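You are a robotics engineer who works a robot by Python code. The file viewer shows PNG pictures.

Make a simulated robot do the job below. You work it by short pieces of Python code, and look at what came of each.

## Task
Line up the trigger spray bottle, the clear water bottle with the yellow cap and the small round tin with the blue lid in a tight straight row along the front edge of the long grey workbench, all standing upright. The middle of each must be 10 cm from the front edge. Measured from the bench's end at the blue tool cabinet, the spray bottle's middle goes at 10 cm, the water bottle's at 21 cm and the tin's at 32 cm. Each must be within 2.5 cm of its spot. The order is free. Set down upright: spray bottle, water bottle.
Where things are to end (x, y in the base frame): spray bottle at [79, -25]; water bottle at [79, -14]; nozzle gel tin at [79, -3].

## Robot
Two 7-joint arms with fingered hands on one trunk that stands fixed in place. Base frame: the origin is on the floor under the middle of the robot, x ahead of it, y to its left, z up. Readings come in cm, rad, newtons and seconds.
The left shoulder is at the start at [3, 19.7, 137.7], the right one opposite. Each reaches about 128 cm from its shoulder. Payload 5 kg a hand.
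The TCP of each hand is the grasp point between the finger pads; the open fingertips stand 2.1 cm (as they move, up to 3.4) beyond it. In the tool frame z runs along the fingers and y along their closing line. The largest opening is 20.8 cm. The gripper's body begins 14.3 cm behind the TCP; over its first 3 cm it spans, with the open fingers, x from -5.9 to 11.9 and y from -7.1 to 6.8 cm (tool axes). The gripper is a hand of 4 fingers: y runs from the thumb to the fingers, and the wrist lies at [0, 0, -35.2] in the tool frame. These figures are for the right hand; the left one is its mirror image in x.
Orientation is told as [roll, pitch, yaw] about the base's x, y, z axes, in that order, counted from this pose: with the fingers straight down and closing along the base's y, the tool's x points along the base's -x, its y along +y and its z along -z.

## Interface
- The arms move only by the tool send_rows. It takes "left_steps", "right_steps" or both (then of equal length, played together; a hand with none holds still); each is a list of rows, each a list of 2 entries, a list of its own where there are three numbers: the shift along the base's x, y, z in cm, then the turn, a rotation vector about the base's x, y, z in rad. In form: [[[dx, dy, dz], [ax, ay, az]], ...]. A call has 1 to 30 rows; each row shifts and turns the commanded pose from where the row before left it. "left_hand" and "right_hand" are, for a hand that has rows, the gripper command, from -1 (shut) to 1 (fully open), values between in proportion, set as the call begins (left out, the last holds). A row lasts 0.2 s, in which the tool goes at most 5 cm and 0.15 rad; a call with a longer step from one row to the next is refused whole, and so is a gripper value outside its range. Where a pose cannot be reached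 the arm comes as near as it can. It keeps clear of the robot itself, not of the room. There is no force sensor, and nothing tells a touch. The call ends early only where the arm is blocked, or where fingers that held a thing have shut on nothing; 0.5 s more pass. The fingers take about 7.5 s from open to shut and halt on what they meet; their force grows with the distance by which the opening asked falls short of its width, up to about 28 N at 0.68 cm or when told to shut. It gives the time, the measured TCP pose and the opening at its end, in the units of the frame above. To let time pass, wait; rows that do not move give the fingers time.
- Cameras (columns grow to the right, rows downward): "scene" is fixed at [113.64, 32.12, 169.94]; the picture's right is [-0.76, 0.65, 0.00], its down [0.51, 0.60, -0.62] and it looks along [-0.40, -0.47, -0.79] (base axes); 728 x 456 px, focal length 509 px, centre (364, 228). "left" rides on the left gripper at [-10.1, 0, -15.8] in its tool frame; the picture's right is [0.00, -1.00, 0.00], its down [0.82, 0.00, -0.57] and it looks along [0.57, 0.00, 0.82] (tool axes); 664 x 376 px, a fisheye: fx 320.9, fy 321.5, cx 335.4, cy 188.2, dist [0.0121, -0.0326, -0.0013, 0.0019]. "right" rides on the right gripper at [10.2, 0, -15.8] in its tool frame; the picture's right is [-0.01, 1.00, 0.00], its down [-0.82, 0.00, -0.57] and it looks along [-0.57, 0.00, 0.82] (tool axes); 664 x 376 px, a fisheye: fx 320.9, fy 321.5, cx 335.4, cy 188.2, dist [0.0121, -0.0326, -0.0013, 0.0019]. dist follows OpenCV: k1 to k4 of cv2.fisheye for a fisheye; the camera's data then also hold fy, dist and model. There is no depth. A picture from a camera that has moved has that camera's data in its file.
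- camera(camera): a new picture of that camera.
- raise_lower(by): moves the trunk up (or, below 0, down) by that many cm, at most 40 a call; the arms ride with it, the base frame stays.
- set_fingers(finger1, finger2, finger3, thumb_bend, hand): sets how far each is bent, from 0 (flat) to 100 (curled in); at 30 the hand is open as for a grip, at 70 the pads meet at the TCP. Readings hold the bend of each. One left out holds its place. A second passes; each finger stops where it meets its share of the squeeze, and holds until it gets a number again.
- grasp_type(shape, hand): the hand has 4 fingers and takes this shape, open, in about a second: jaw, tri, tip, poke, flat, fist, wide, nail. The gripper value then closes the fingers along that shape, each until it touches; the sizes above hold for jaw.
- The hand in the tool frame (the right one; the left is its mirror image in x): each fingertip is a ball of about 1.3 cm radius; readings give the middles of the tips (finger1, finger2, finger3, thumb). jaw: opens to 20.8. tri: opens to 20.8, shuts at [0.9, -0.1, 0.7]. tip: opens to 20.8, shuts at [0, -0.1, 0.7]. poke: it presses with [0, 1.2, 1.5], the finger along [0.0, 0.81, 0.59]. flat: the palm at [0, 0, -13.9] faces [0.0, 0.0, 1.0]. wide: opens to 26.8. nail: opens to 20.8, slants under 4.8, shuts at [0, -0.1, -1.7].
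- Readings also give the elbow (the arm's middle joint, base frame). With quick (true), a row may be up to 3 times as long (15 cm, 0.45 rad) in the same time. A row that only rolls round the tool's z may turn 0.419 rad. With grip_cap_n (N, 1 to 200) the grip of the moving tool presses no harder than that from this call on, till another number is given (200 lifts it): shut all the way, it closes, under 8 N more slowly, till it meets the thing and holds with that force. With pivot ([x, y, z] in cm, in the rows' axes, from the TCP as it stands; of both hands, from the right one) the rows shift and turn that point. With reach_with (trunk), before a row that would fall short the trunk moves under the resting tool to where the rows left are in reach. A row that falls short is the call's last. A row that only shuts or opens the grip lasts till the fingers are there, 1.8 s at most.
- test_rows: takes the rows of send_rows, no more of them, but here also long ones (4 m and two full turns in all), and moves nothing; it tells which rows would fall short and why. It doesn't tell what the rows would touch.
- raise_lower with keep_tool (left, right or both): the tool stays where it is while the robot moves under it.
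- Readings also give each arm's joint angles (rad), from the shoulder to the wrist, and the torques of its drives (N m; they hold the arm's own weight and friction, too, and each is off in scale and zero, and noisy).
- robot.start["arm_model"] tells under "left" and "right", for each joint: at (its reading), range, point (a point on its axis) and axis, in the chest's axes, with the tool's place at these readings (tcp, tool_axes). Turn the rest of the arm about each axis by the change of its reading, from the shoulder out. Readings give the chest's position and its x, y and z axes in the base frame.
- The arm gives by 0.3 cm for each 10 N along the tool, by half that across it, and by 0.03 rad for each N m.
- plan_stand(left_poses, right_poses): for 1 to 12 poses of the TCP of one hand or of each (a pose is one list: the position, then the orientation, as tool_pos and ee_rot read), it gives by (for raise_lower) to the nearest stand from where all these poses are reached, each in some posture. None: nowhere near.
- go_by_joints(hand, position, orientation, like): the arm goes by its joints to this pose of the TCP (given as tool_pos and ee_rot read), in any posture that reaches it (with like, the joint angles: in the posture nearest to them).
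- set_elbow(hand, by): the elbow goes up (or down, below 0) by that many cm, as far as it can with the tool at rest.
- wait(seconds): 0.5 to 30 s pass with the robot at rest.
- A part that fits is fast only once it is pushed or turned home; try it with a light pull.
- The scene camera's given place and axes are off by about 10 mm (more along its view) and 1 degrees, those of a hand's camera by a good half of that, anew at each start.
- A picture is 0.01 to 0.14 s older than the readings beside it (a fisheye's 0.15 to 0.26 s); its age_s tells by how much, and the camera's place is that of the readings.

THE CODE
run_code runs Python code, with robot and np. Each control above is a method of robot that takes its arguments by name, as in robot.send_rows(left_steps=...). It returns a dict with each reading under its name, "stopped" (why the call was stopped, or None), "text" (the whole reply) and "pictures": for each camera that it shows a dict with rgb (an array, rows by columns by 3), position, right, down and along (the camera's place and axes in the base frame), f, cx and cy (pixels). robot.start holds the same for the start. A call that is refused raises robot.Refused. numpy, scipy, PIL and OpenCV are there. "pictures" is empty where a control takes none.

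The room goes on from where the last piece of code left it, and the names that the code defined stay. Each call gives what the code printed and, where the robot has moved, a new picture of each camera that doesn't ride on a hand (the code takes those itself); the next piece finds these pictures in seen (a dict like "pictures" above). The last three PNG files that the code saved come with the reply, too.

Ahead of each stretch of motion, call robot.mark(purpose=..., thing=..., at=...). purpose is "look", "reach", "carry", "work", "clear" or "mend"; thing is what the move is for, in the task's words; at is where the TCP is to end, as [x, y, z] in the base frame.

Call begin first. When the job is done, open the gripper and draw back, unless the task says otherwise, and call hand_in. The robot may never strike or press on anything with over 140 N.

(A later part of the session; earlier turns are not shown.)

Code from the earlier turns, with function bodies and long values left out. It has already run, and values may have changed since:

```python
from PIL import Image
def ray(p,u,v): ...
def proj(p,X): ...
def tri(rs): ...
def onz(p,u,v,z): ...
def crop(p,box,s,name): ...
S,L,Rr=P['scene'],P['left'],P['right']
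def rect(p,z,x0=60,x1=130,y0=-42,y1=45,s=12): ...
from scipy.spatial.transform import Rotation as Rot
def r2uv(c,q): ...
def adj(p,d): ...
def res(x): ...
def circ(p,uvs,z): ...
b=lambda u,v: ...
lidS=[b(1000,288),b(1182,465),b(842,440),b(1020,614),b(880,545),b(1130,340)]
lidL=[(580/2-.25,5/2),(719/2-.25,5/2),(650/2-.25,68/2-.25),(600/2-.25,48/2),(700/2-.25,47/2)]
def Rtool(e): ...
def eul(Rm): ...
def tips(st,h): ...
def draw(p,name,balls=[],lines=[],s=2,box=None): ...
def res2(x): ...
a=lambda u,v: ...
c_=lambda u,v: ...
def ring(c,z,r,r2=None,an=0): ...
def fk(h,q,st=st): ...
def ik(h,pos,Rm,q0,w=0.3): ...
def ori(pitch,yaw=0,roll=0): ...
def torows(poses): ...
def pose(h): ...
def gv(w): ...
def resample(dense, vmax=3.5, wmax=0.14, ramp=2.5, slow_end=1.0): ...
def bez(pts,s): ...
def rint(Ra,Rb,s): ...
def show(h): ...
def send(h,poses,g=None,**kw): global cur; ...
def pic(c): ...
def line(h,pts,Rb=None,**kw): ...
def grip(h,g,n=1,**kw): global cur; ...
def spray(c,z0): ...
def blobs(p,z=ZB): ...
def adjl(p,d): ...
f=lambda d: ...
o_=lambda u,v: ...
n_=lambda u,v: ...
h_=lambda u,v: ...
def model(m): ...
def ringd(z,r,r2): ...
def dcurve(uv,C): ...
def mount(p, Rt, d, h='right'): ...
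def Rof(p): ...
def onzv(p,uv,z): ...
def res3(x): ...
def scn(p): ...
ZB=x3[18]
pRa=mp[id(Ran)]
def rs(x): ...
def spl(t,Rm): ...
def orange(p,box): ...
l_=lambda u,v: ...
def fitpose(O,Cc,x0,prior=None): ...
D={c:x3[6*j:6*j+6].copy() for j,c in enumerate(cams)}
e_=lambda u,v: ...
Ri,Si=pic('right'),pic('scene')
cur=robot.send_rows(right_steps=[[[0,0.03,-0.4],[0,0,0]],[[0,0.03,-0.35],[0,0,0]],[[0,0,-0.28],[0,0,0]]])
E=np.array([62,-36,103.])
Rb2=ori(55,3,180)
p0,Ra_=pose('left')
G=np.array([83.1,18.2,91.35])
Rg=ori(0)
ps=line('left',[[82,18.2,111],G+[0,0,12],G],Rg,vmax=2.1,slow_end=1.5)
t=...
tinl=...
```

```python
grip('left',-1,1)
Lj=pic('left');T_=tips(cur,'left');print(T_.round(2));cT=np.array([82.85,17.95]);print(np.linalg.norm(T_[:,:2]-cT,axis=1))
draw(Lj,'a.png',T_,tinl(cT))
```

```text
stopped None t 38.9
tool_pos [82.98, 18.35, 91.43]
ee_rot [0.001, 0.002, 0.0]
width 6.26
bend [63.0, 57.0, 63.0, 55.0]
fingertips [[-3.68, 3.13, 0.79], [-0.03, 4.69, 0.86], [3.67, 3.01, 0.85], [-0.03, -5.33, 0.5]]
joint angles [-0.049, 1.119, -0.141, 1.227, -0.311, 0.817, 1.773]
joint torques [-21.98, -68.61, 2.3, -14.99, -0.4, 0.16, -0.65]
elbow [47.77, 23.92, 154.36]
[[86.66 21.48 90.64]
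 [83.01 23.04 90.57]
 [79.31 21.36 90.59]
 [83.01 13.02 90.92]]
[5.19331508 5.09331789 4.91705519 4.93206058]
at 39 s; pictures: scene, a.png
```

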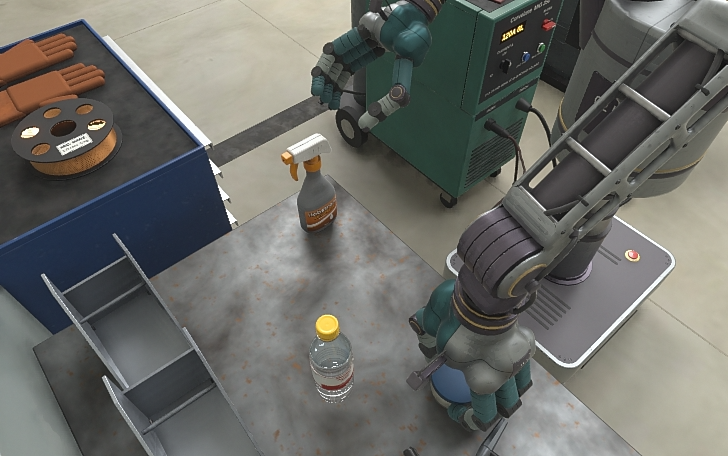

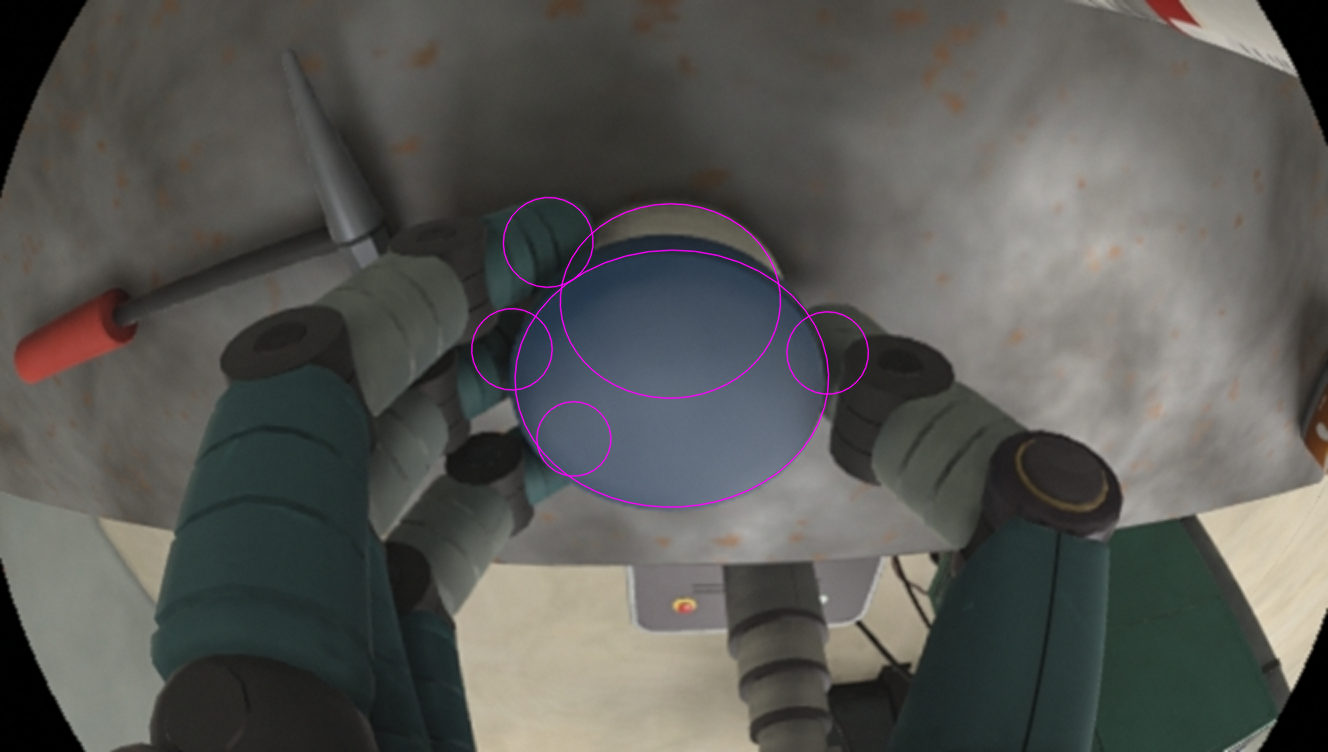

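```python
pg,Rgr=pose('left');E=pg+np.array([79-83.0,-2.95-18.02,-0.05])
robot.mark(purpose='carry',thing='tin with the blue lid',at=E.tolist())
ps=line('left',[pg+[0,0,3.5],[78,10,pg[2]+3.5],E+[0,0,3.5],E+[0,0,0.7]],Rgr,vmax=2.6)
ps+=[(E+[0,0,0.3],Rgr),(E,Rgr)]
send('left',ps)
Lj,Sj=pic('left'),pic('scene');T_=tips(cur,'left');print(T_.round(2))
draw(Lj,'a.png',T_,tinl([79,-3]))
```

```text
stopped None t 42.0
tool_pos [78.99, -2.75, 91.45]
ee_rot [0.0, 0.002, 0.002]
width 6.23
bend [63.0, 57.0, 63.0, 55.0]
fingertips [[-3.68, 3.13, 0.79], [-0.03, 4.69, 0.86], [3.67, 3.01, 0.85], [-0.03, -5.33, 0.5]]
joint angles [-0.305, 1.194, -0.136, 1.264, -0.298, 0.796, 2.042]
joint torques [-21.68, -68.83, 2.58, -14.98, -0.3, 0.41, -0.5]
elbow [47.14, 11.84, 155.21]
[[82.66  0.39 90.65]
 [79.01  1.94 90.59]
 [75.31  0.25 90.61]
 [79.03 -8.08 90.95]]
at 42 s; pictures: scene, a.png
```

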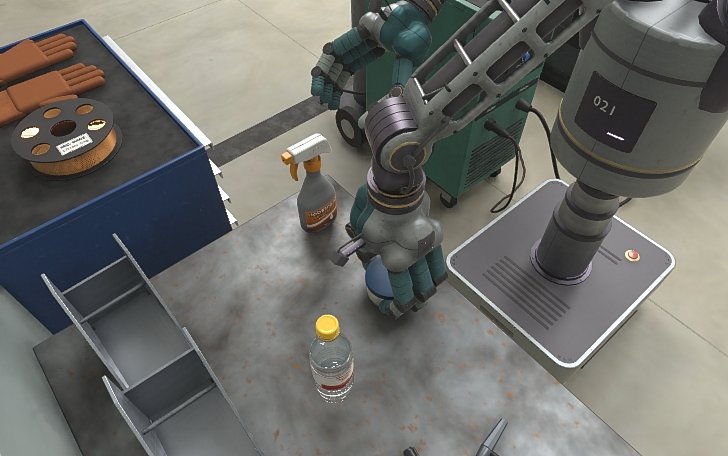

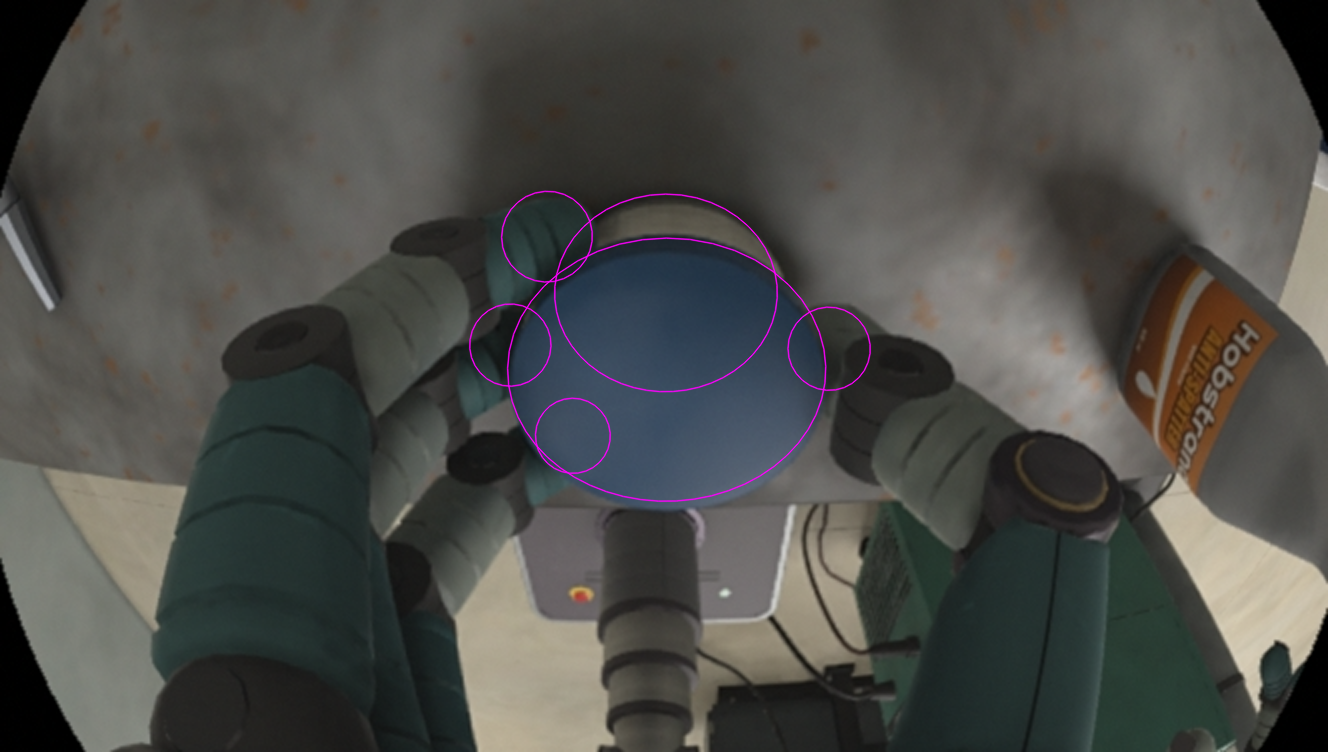

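```python
cW=np.array([98.1,4.85]);Rg=ori(82,-20);hd=Rg[:2,2]/np.linalg.norm(Rg[:2,2])
G=np.r_[cW-0.6*hd,98.9];pre=G-Rg[:,2]*8.5
p0,Ra_=pose('left')
sm=lambda s:np.clip(s,0,1)**2*(3-2*np.clip(s,0,1))
dense=[(bez([p0,p0+[0,0,12],[77,2,105],pre-Rg[:,2]*5+[0,0,1],pre],s),rint(Ra_,Rg,sm((s-0.08)/0.92))) for s in np.linspace(0,1,121)]
ps=resample(dense,vmax=3,wmax=0.14)
E=np.r_[np.array([79,-14])-0.6*hd,98.9]
t=robot.test_rows(left_steps=torows(ps+[(G,Rg),(G+[0,0,7],Rg),(E+[3,0,7],Rg),(E,Rg),(E-Rg[:,2]*14+[0,0,4],ori(65,-20))]))['text'];print(t)
ft=np.array([[-3.7,7.1,.8],[0,7.1,.8],[3.7,7.1,.8],[0,-7.3,.6]])
for p,R_ in ps:print(p.round(1),(p+ft@R_.T)[:,2].min().round(1),np.linalg.norm((p+ft@R_.T)[:,:2]-cW,axis=1).min().round(1),(p+R_@[-11.9,0,-14.3]).round(1))
if 'every row is in reach' in t:
    robot.mark(purpose='clear',thing='tin with the blue lid',at=p0.tolist())
    grip('left',gv(11.5),1)
    if cur['left_width']>10.6:
        robot.mark(purpose='reach',thing='water bottle',at=G.tolist())
        send('left',ps)
    Lk,Sk=pic('left'),pic('scene');T_=tips(cur,'left')
    def watl(c,z0=ZB):return [ring(c,z0+.3,2.9),ring(c,z0+6.6,3.2),ring(c,z0+14,3.2),ring(c,z0+21.4,1.5)]
    draw(Lk,'a.png',T_,watl(cW));draw(Sk,'b.png',T_,watl(cW)+tinl([79,-3]),s=4,box=(250,120,550,420))
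```

```text
every row is in reach
left fingertips at the last pose, as now bent (base frame): [[68.5, -6.9, 107.8], [67.6, -4.8, 104.4], [65.6, -5.9, 101.1], [63.9, -14.1, 104.6]]
[79.  -2.8 91.4] 90.6 15.4 [ 90.9  -2.7 105.7]
[79.  -2.7 92.4] 91.6 15.4 [ 90.9  -2.7 106.7]
[78.9 -2.6 94.5] 93.7 15.5 [ 90.9  -2.6 108.8]
[78.9 -2.1 97.4] 96.5 15.5 [ 90.4  -2.1 112. ]
[ 78.9  -1.1 100. ] 98.6 15.3 [ 88.8  -1.  115.8]
[7.910e+01 1.000e-01 1.014e+02] 99.3 14.9 [ 86.9   0.3 118.3]
[ 79.5   1.1 102.1] 99.6 14.5 [ 84.9   1.6 119.9]
[ 80.    2.2 102.5] 99.5 14.2 [ 83.1   2.9 120.9]
[ 80.7   3.2 102.7] 99.3 13.8 [ 81.3   4.3 121.3]
[ 81.4   4.2 102.7] 99.0 13.5 [ 79.6   5.8 121.1]
[ 82.4   5.2 102.6] 98.7 13.2 [ 78.2   7.3 120.6]
[ 83.5   6.2 102.3] 98.3 12.8 [ 77.    8.8 119.5]
[ 84.9   7.1 101.8] 97.8 12.5 [ 76.3  10.4 118. ]
[ 86.8   7.9 101.1] 97.2 11.9 [ 76.2  11.8 115.9]
[ 88.8   8.1 100.4] 96.6 11.1 [ 77.1  12.4 114.3]
[ 89.6   7.9 100.1] 96.3 10.5 [ 77.9  12.2 113.9]
stopped None t 43.8
tool_pos [79.05, -2.68, 91.43]
ee_rot [-0.002, 0.002, 0.002]
width 11.66
bend [48.0, 48.0, 48.0, 47.0]
fingertips [[-3.69, 6.97, 0.91], [-0.03, 7.11, 0.89], [3.75, 7.08, 0.79], [0.09, -7.59, 0.57]]
joint angles [-0.304, 1.194, -0.136, 1.265, -0.298, 0.792, 2.042]
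joint torques [-20.12, -68.55, 1.09, -15.27, -0.28, 0.37, -0.5]
elbow [47.04, 12.08, 154.96]
stopped None t 47.8
tool_pos [89.42, 7.8, 99.88]
ee_rot [0.006, -1.433, -0.357]
width 11.56
bend [48.0, 48.0, 48.0, 48.0]
fingertips [[-3.69, 6.97, 0.91], [-0.03, 7.11, 0.89], [3.75, 7.08, 0.79], [-0.03, -7.36, 0.61]]
joint angles [-0.396, 1.426, -0.703, 1.847, -0.166, -1.478, 1.925]
joint torques [-17.81, -57.78, -8.25, -6.59, 1.46, -4.85, -0.59]
elbow [48.5, 6.12, 146.68]
at 48 s; pictures: scene, a.png, b.png
```

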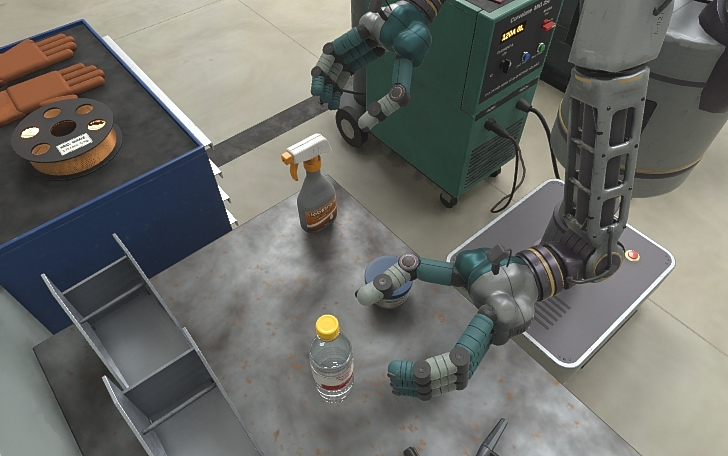

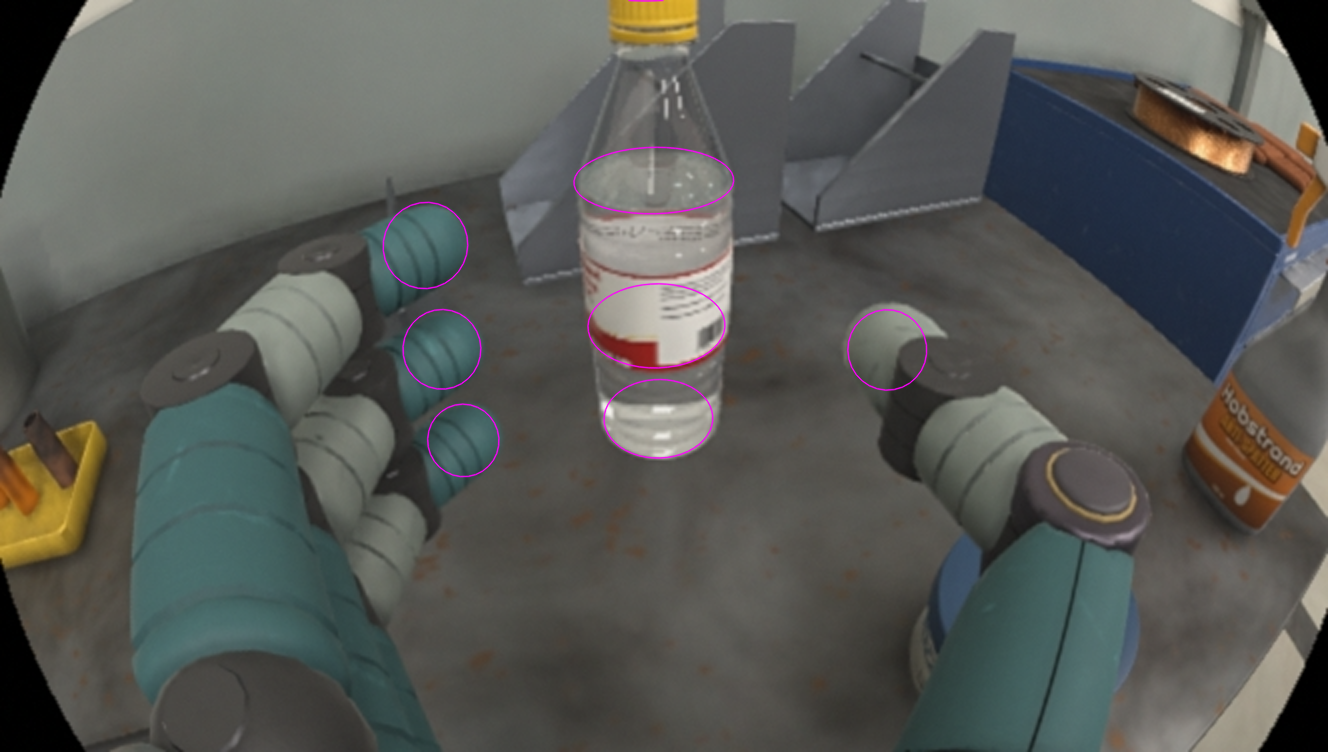

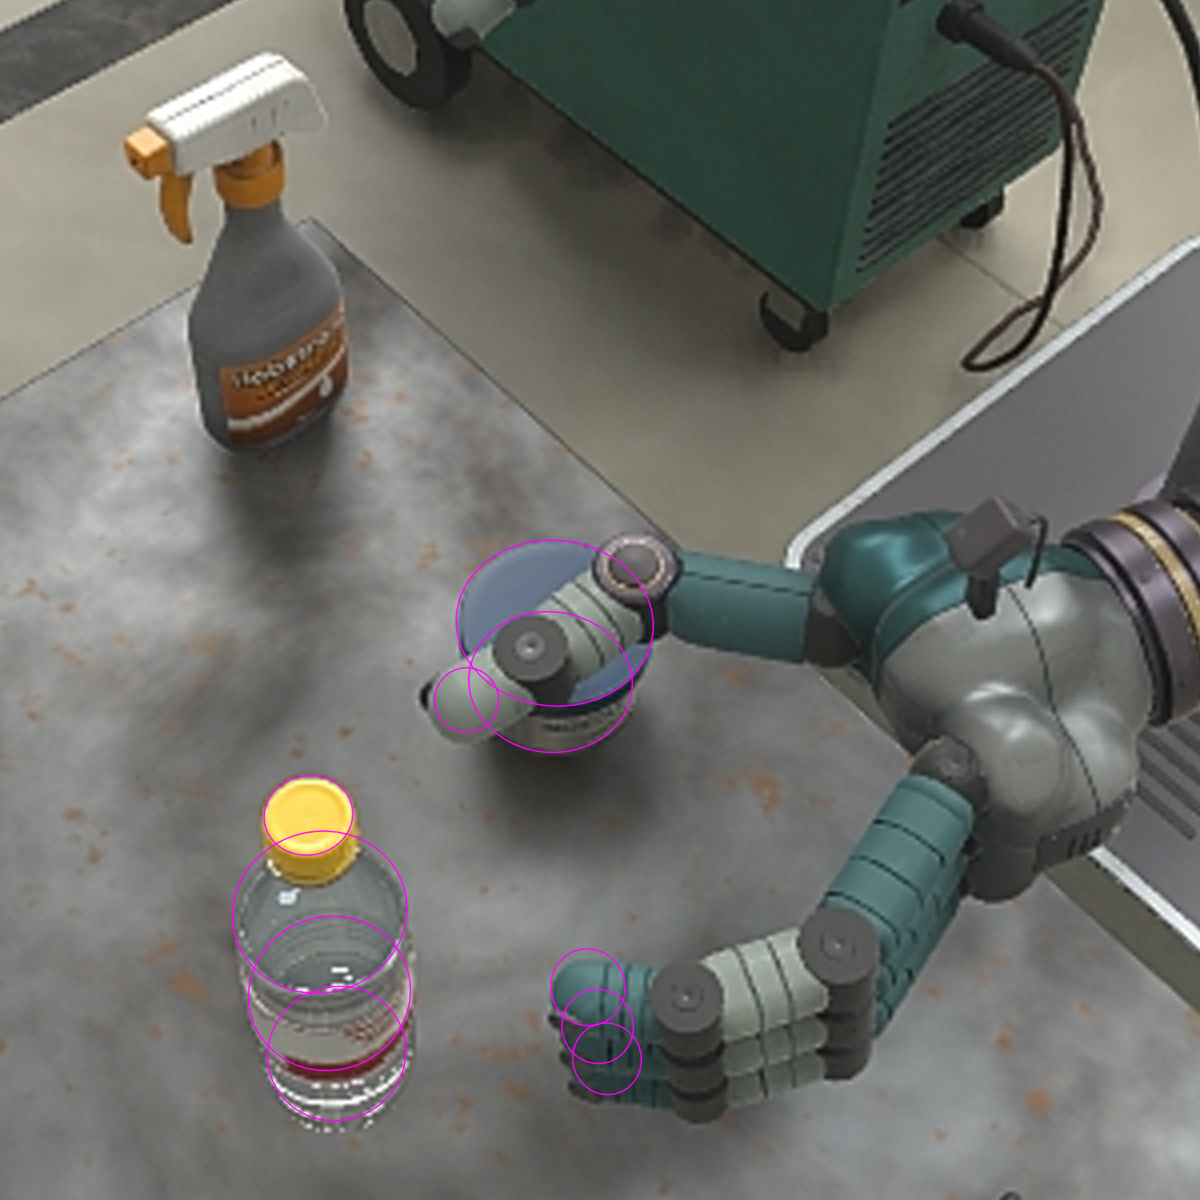

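```python
cW=np.array([98.05,4.75]);Rg=ori(83,-20);G=np.r_[cW-0.65*hd,98.8]
send('left',line('left',[G],Rg,vmax=2.2),gv(8.8))
Lk,Sk=pic('left'),pic('scene');T_=tips(cur,'left');Rz=Rot.from_euler('z',-20,degrees=True).as_matrix();print(((T_-np.r_[cW,ZB])@Rz).round(2))
draw(Lk,'a.png',T_,watl(cW));draw(Sk,'b.png',T_,watl(cW)+tinl([79,-3]),s=6,box=(270,250,450,420))
```

```text
stopped None t 50.0
tool_pos [97.62, 5.06, 98.96]
ee_rot [-0.018, -1.448, -0.332]
width 8.73
bend [53.0, 53.0, 53.0, 53.0]
fingertips [[-3.65, 5.61, 0.76], [0.07, 5.59, 0.92], [3.74, 5.63, 0.77], [-0.03, -5.93, 0.52]]
joint angles [-0.37, 1.484, -0.688, 1.602, -0.143, -1.307, 1.946]
joint torques [-19.92, -64.99, -9.81, -9.76, 1.24, -4.76, -0.57]
elbow [48.83, 6.25, 143.74]
[[ 0.7   5.76 14.72]
 [ 0.4   5.73 11.01]
 [-0.2   5.77  7.38]
 [ 0.   -5.79 11.18]]
at 50 s; pictures: scene, a.png, b.png
```

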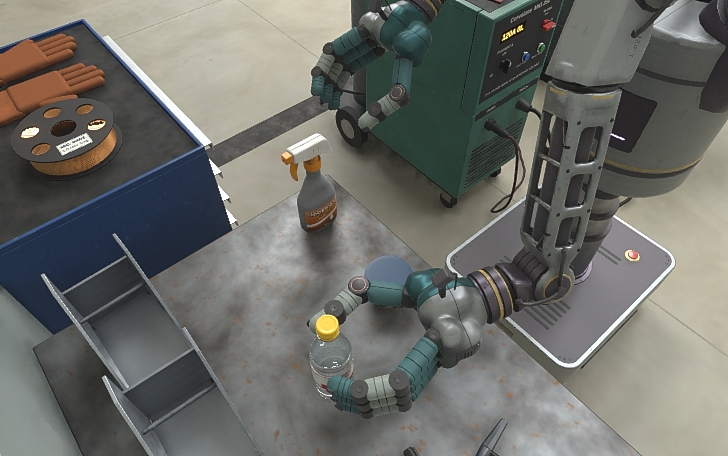

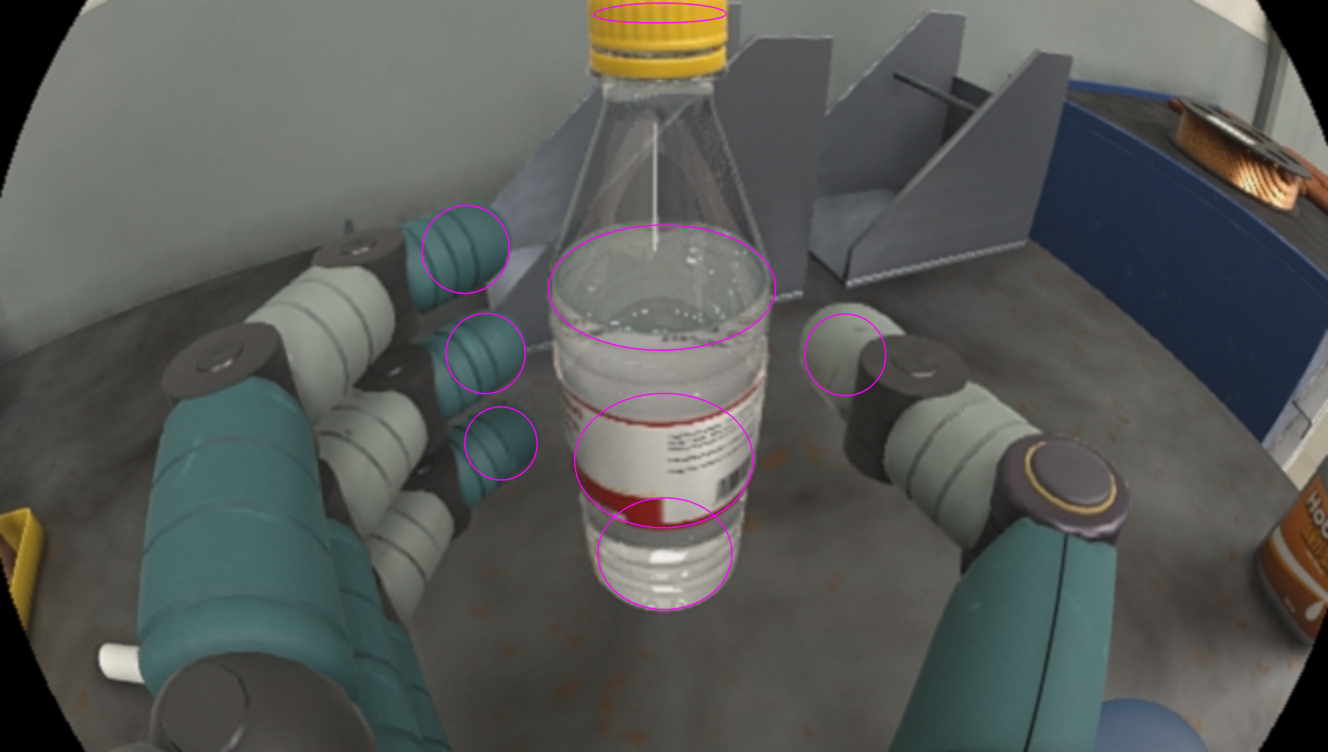

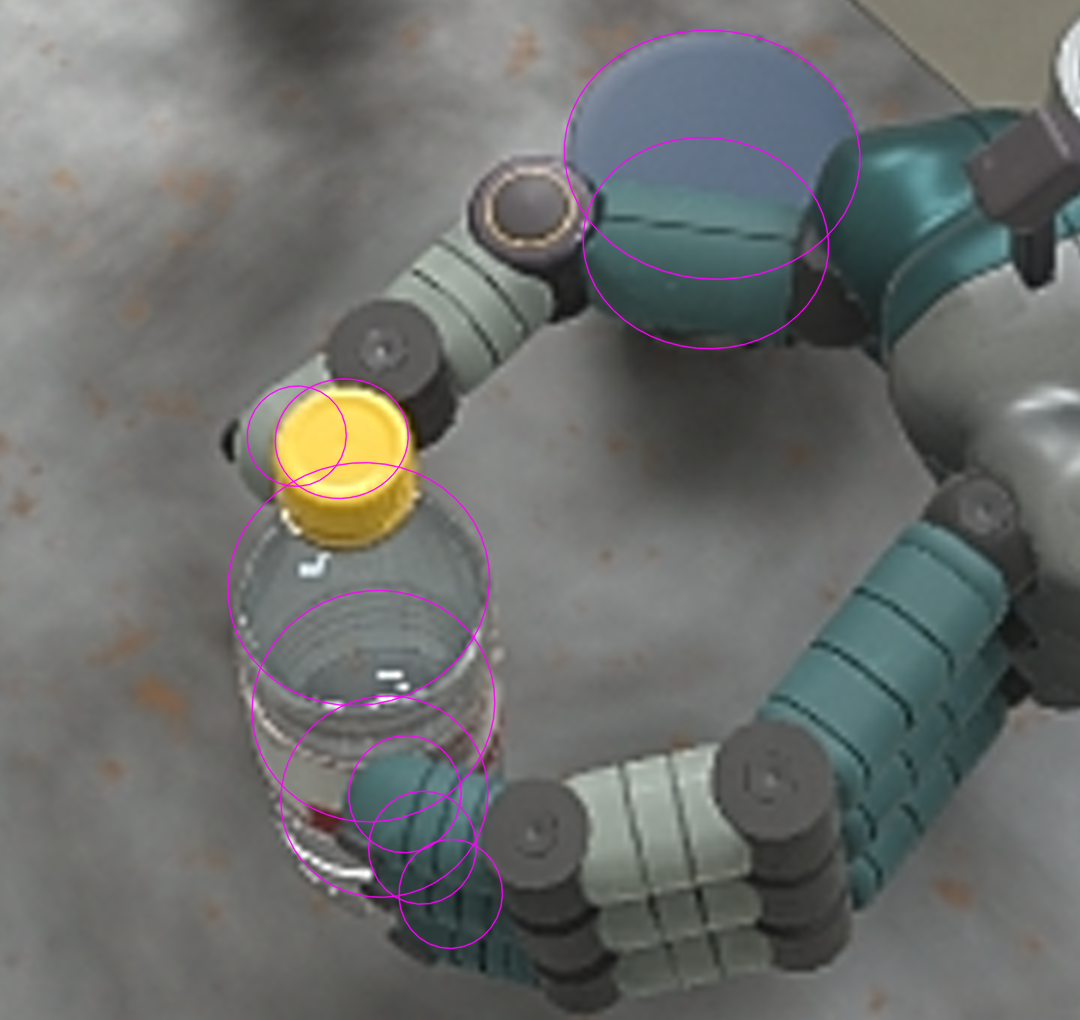

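```python
z=[[0,0,0],[0,0,0]]
cur=robot.send_rows(left_steps=[[[-0.22*hd[0],-0.22*hd[1],-0.15],[0,0,0]]]+[z]*9,left_hand=-1);show('left')
Lm,Sm=pic('left'),pic('scene');T_=tips(cur,'left');print(((T_-np.r_[cW,ZB])@Rz).round(2))
draw(Lm,'a.png',T_,watl(cW));draw(Sm,'b.png',T_,watl(cW),s=6,box=(270,250,450,420))
```

```text
stopped None t 52.3
tool_pos [97.47, 5.24, 98.72]
ee_rot [-0.014, -1.45, -0.335]
width 5.53
bend [61.0, 60.0, 60.0, 59.0]
fingertips [[-3.7, 3.73, 0.81], [0.06, 3.97, 0.79], [3.71, 4.03, 0.94], [0.04, -4.25, 0.49]]
joint angles [-0.368, 1.485, -0.686, 1.606, -0.143, -1.314, 1.944]
joint torques [-19.53, -63.51, -9.47, -9.44, 1.24, -4.69, -0.32]
elbow [48.74, 6.28, 143.56]
[[ 0.54  4.   14.53]
 [ 0.06  4.23 10.8 ]
 [-0.23  4.29  7.16]
 [-0.23 -3.99 10.87]]
at 52 s; pictures: scene, a.png, b.png
```

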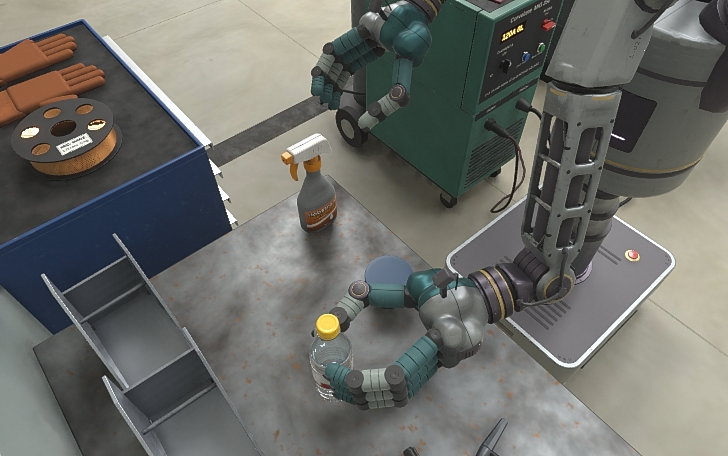

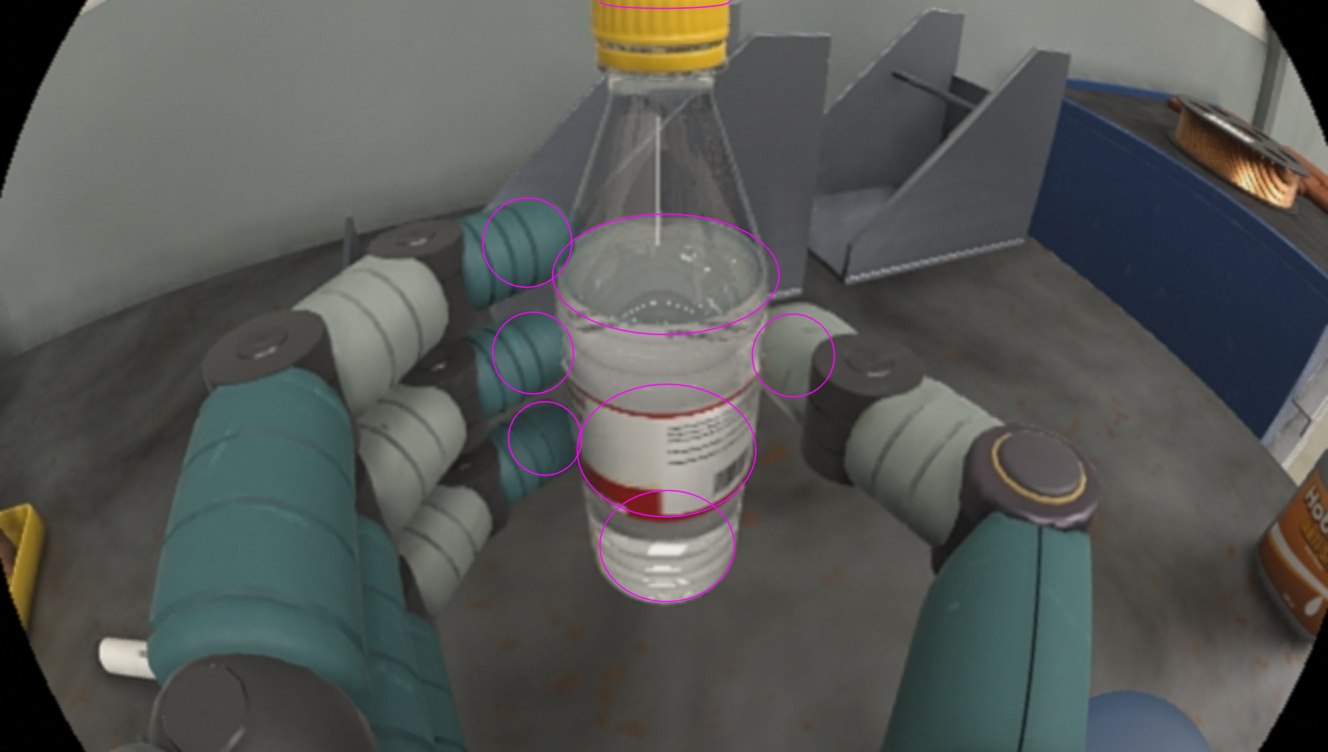

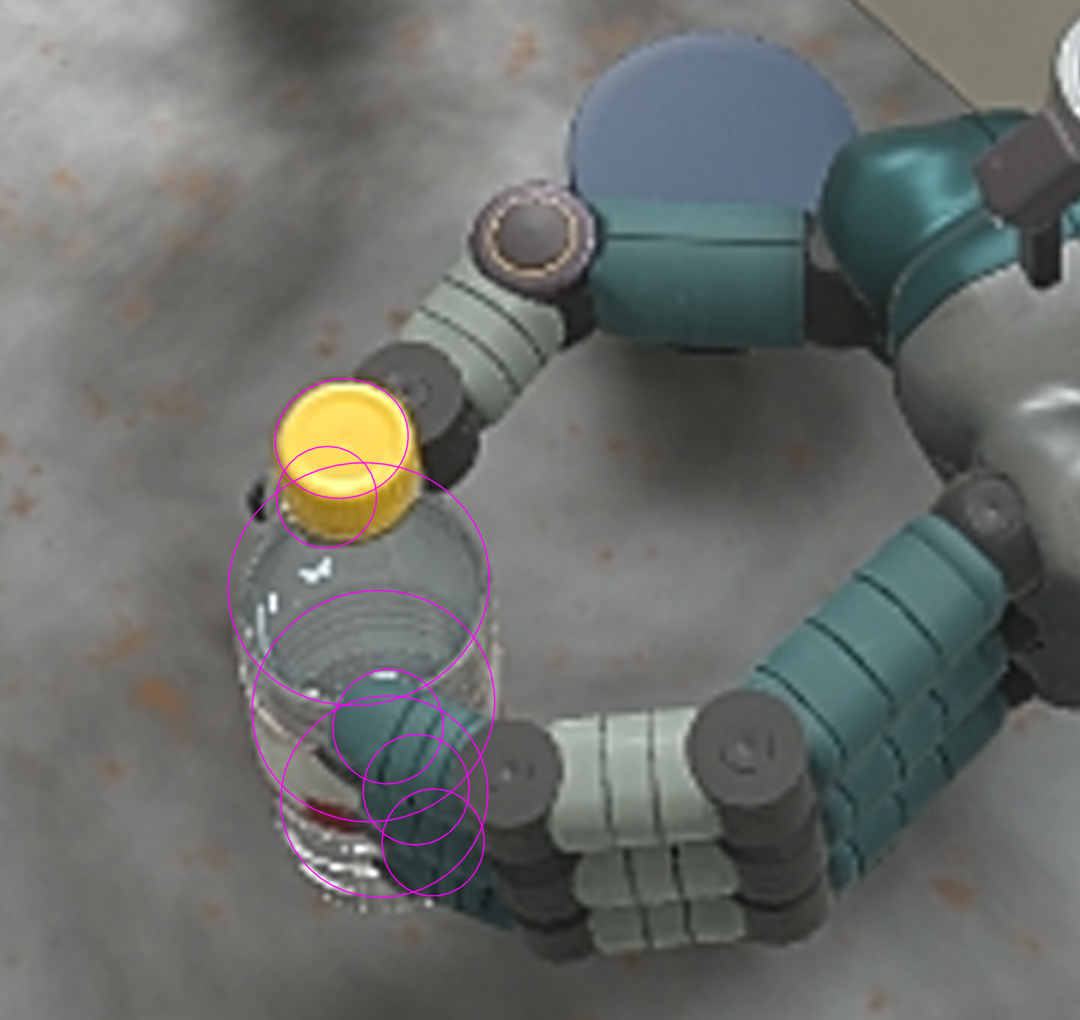

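```python
pg,Rgr=pose('left');cW=np.array([98.0,4.85]);E=pg+np.r_[np.array([79,-14])-cW,0]
robot.mark(purpose='carry',thing='water bottle',at=E.tolist())
send('left',line('left',[pg+[0,0,1.8],pg+[-0.7,-1.8,2.3]],Rgr,vmax=1.2))
Ln=pic('left')
Image.fromarray(np.vstack([Lm['rgb'],Ln['rgb']])).resize((996,1128)).save('a.png')
p,R_=pose('left');d=p-pg
draw(pic('scene'),'b.png',tips(cur,'left'),watl(cW+d[:2],ZB+d[2]),s=6,box=(270,250,450,420))
```

```text
stopped None t 53.7
tool_pos [96.68, 3.4, 101.09]
ee_rot [-0.016, -1.446, -0.33]
width 5.53
bend [61.0, 60.0, 60.0, 59.0]
fingertips [[-3.7, 3.73, 0.81], [0.06, 3.97, 0.79], [3.68, 4.05, 0.79], [0.04, -4.25, 0.49]]
joint angles [-0.407, 1.438, -0.672, 1.663, -0.134, -1.306, 1.923]
joint torques [-20.94, -66.32, -8.8, -11.23, 1.38, -6.52, -0.63]
elbow [48.18, 5.1, 146.24]
at 54 s; pictures: scene, a.png, b.png
```

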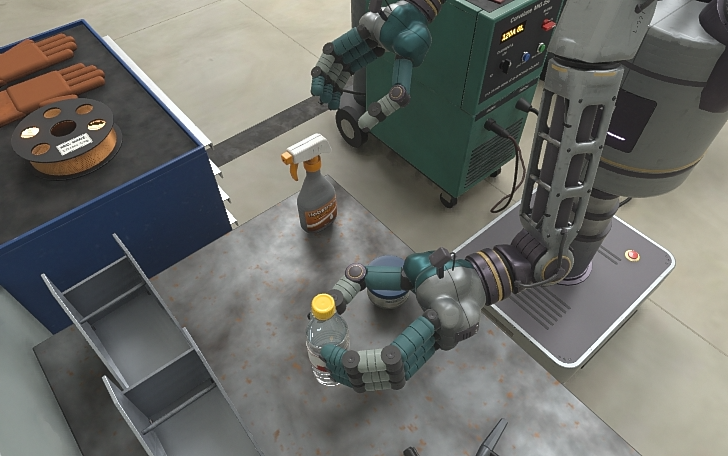

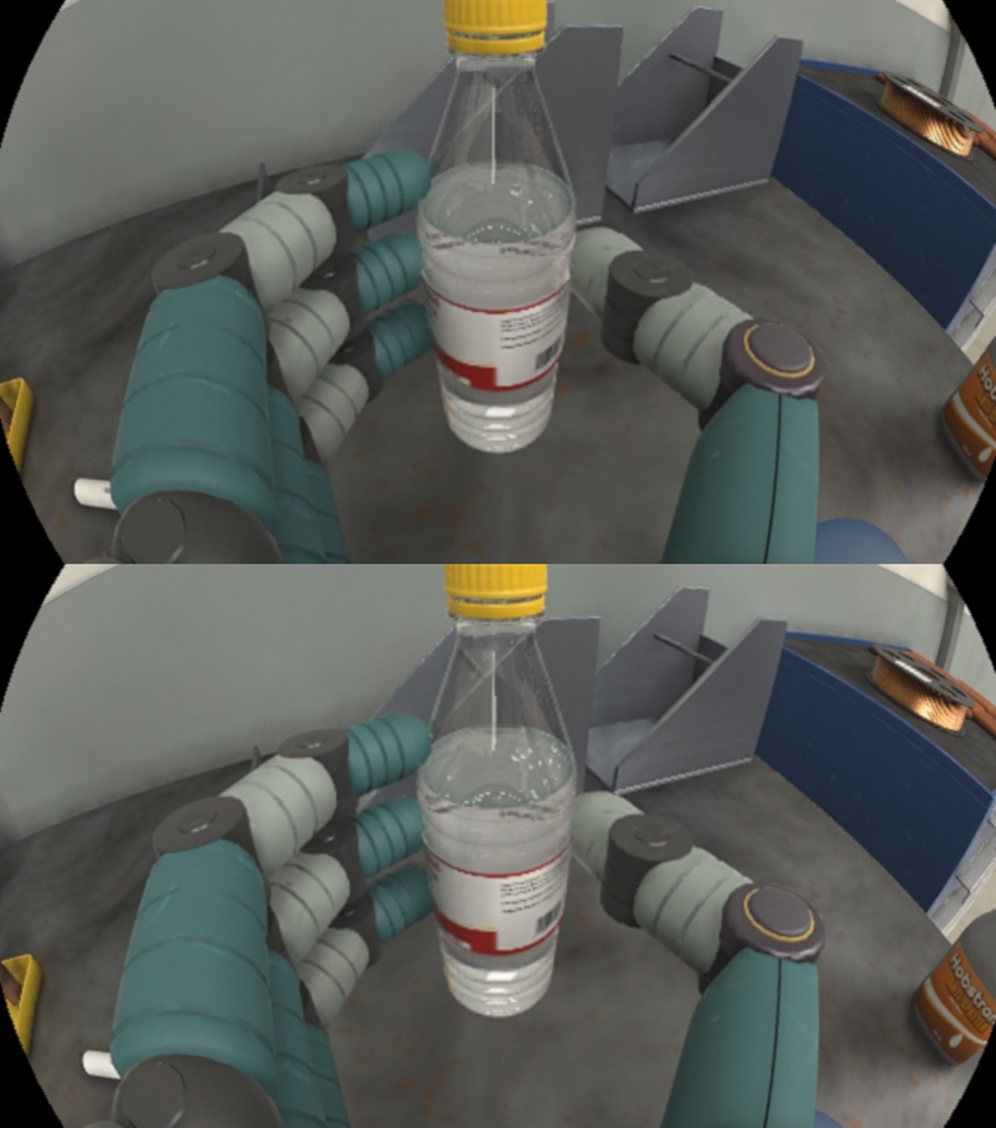

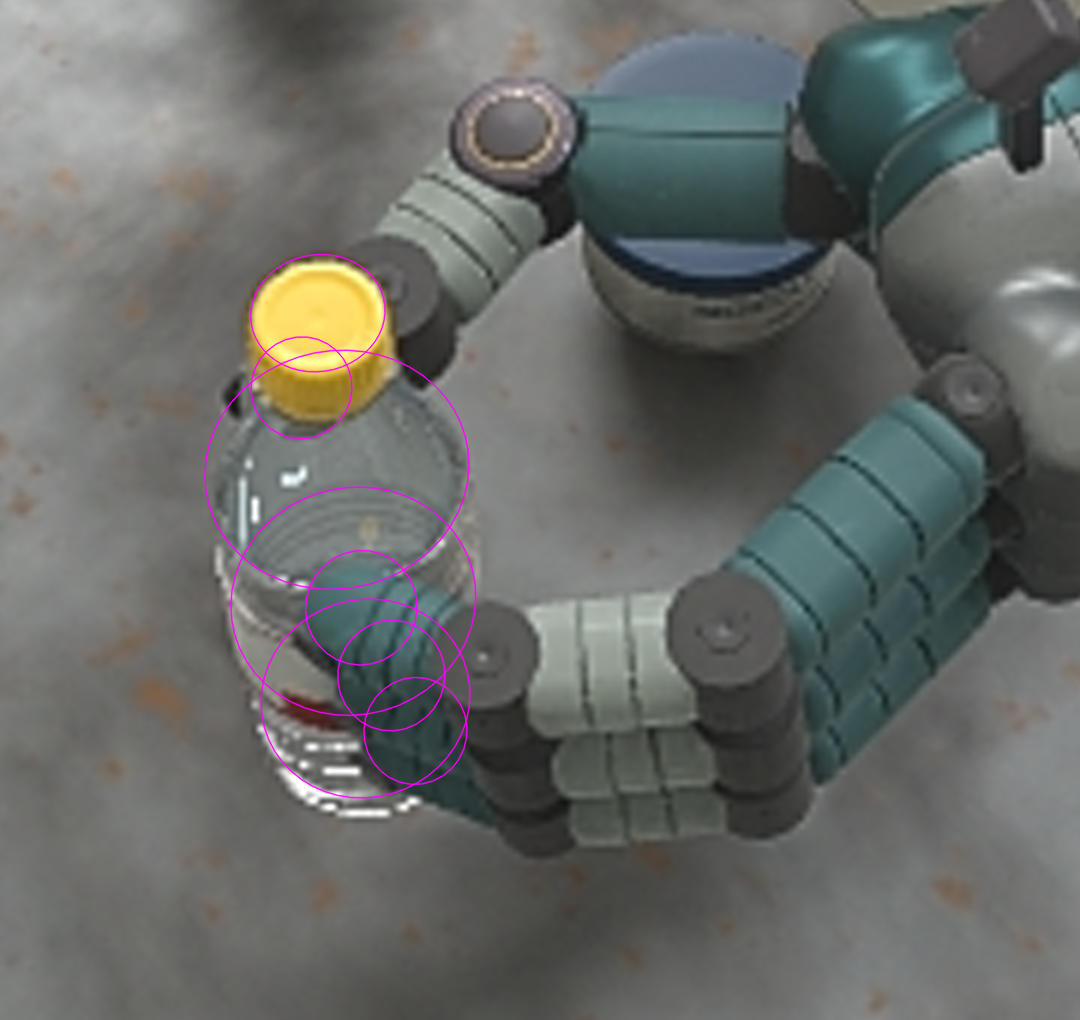

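```python
ps=line('left',[E+[15.5,5,2.6],E+[8,0.2,2.4],E+[1,0,2.2],E+[0,0,0.8]],Rgr,vmax=2.3,slow_end=1.6)
off=np.r_[cW,0]-pg
print([round(float(np.linalg.norm((p+off)[:2]-[79,-3])),1) for p,_ in ps])
t=robot.test_rows(left_steps=torows(ps+[(E,Rgr)]))['text'];print(t)
if 'every row is in reach' in t:
    send('left',ps)
    Ln=pic('left')
    Image.fromarray(np.vstack([Lm['rgb'],Ln['rgb']])).resize((996,1128)).save('a.png')
    p,R_=pose('left');d=p-pg;print(E,cW+d[:2])
    draw(pic('scene'),'b.png',tips(cur,'left'),watl(cW+d[:2],ZB+d[2]),s=5,box=(270,120,480,330))
    draw(pic('right'),'c.png')
```

```text
[19.2, 18.8, 18.0, 17.0, 16.0, 15.1, 14.2, 13.4, 12.7, 12.1, 11.6, 11.2, 11.0, 11.0, 11.0, 11.0]
every row is in reach
left fingertips at the last pose, as now bent (base frame): [[80.9, -10.5, 102.3], [80.6, -10.1, 98.6], [80.2, -9.9, 95.0], [77.5, -17.7, 98.7]]
stopped None t 56.9
tool_pos [78.49, -13.58, 99.49]
ee_rot [-0.028, -1.452, -0.324]
width 5.53
bend [61.0, 60.0, 60.0, 59.0]
fingertips [[-3.7, 3.73, 0.81], [0.06, 3.97, 0.79], [3.68, 4.05, 0.79], [0.04, -4.25, 0.49]]
joint angles [-0.689, 1.484, -0.457, 1.977, 0.206, -1.517, 1.761]
joint torques [-16.46, -61.02, -7.61, -5.45, 0.61, -6.68, -0.46]
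elbow [41.02, -7.49, 148.04]
[ 78.47 -13.61  98.72] [ 79.02 -13.97]
at 57 s; pictures: scene, a.png, b.png, c.png
```

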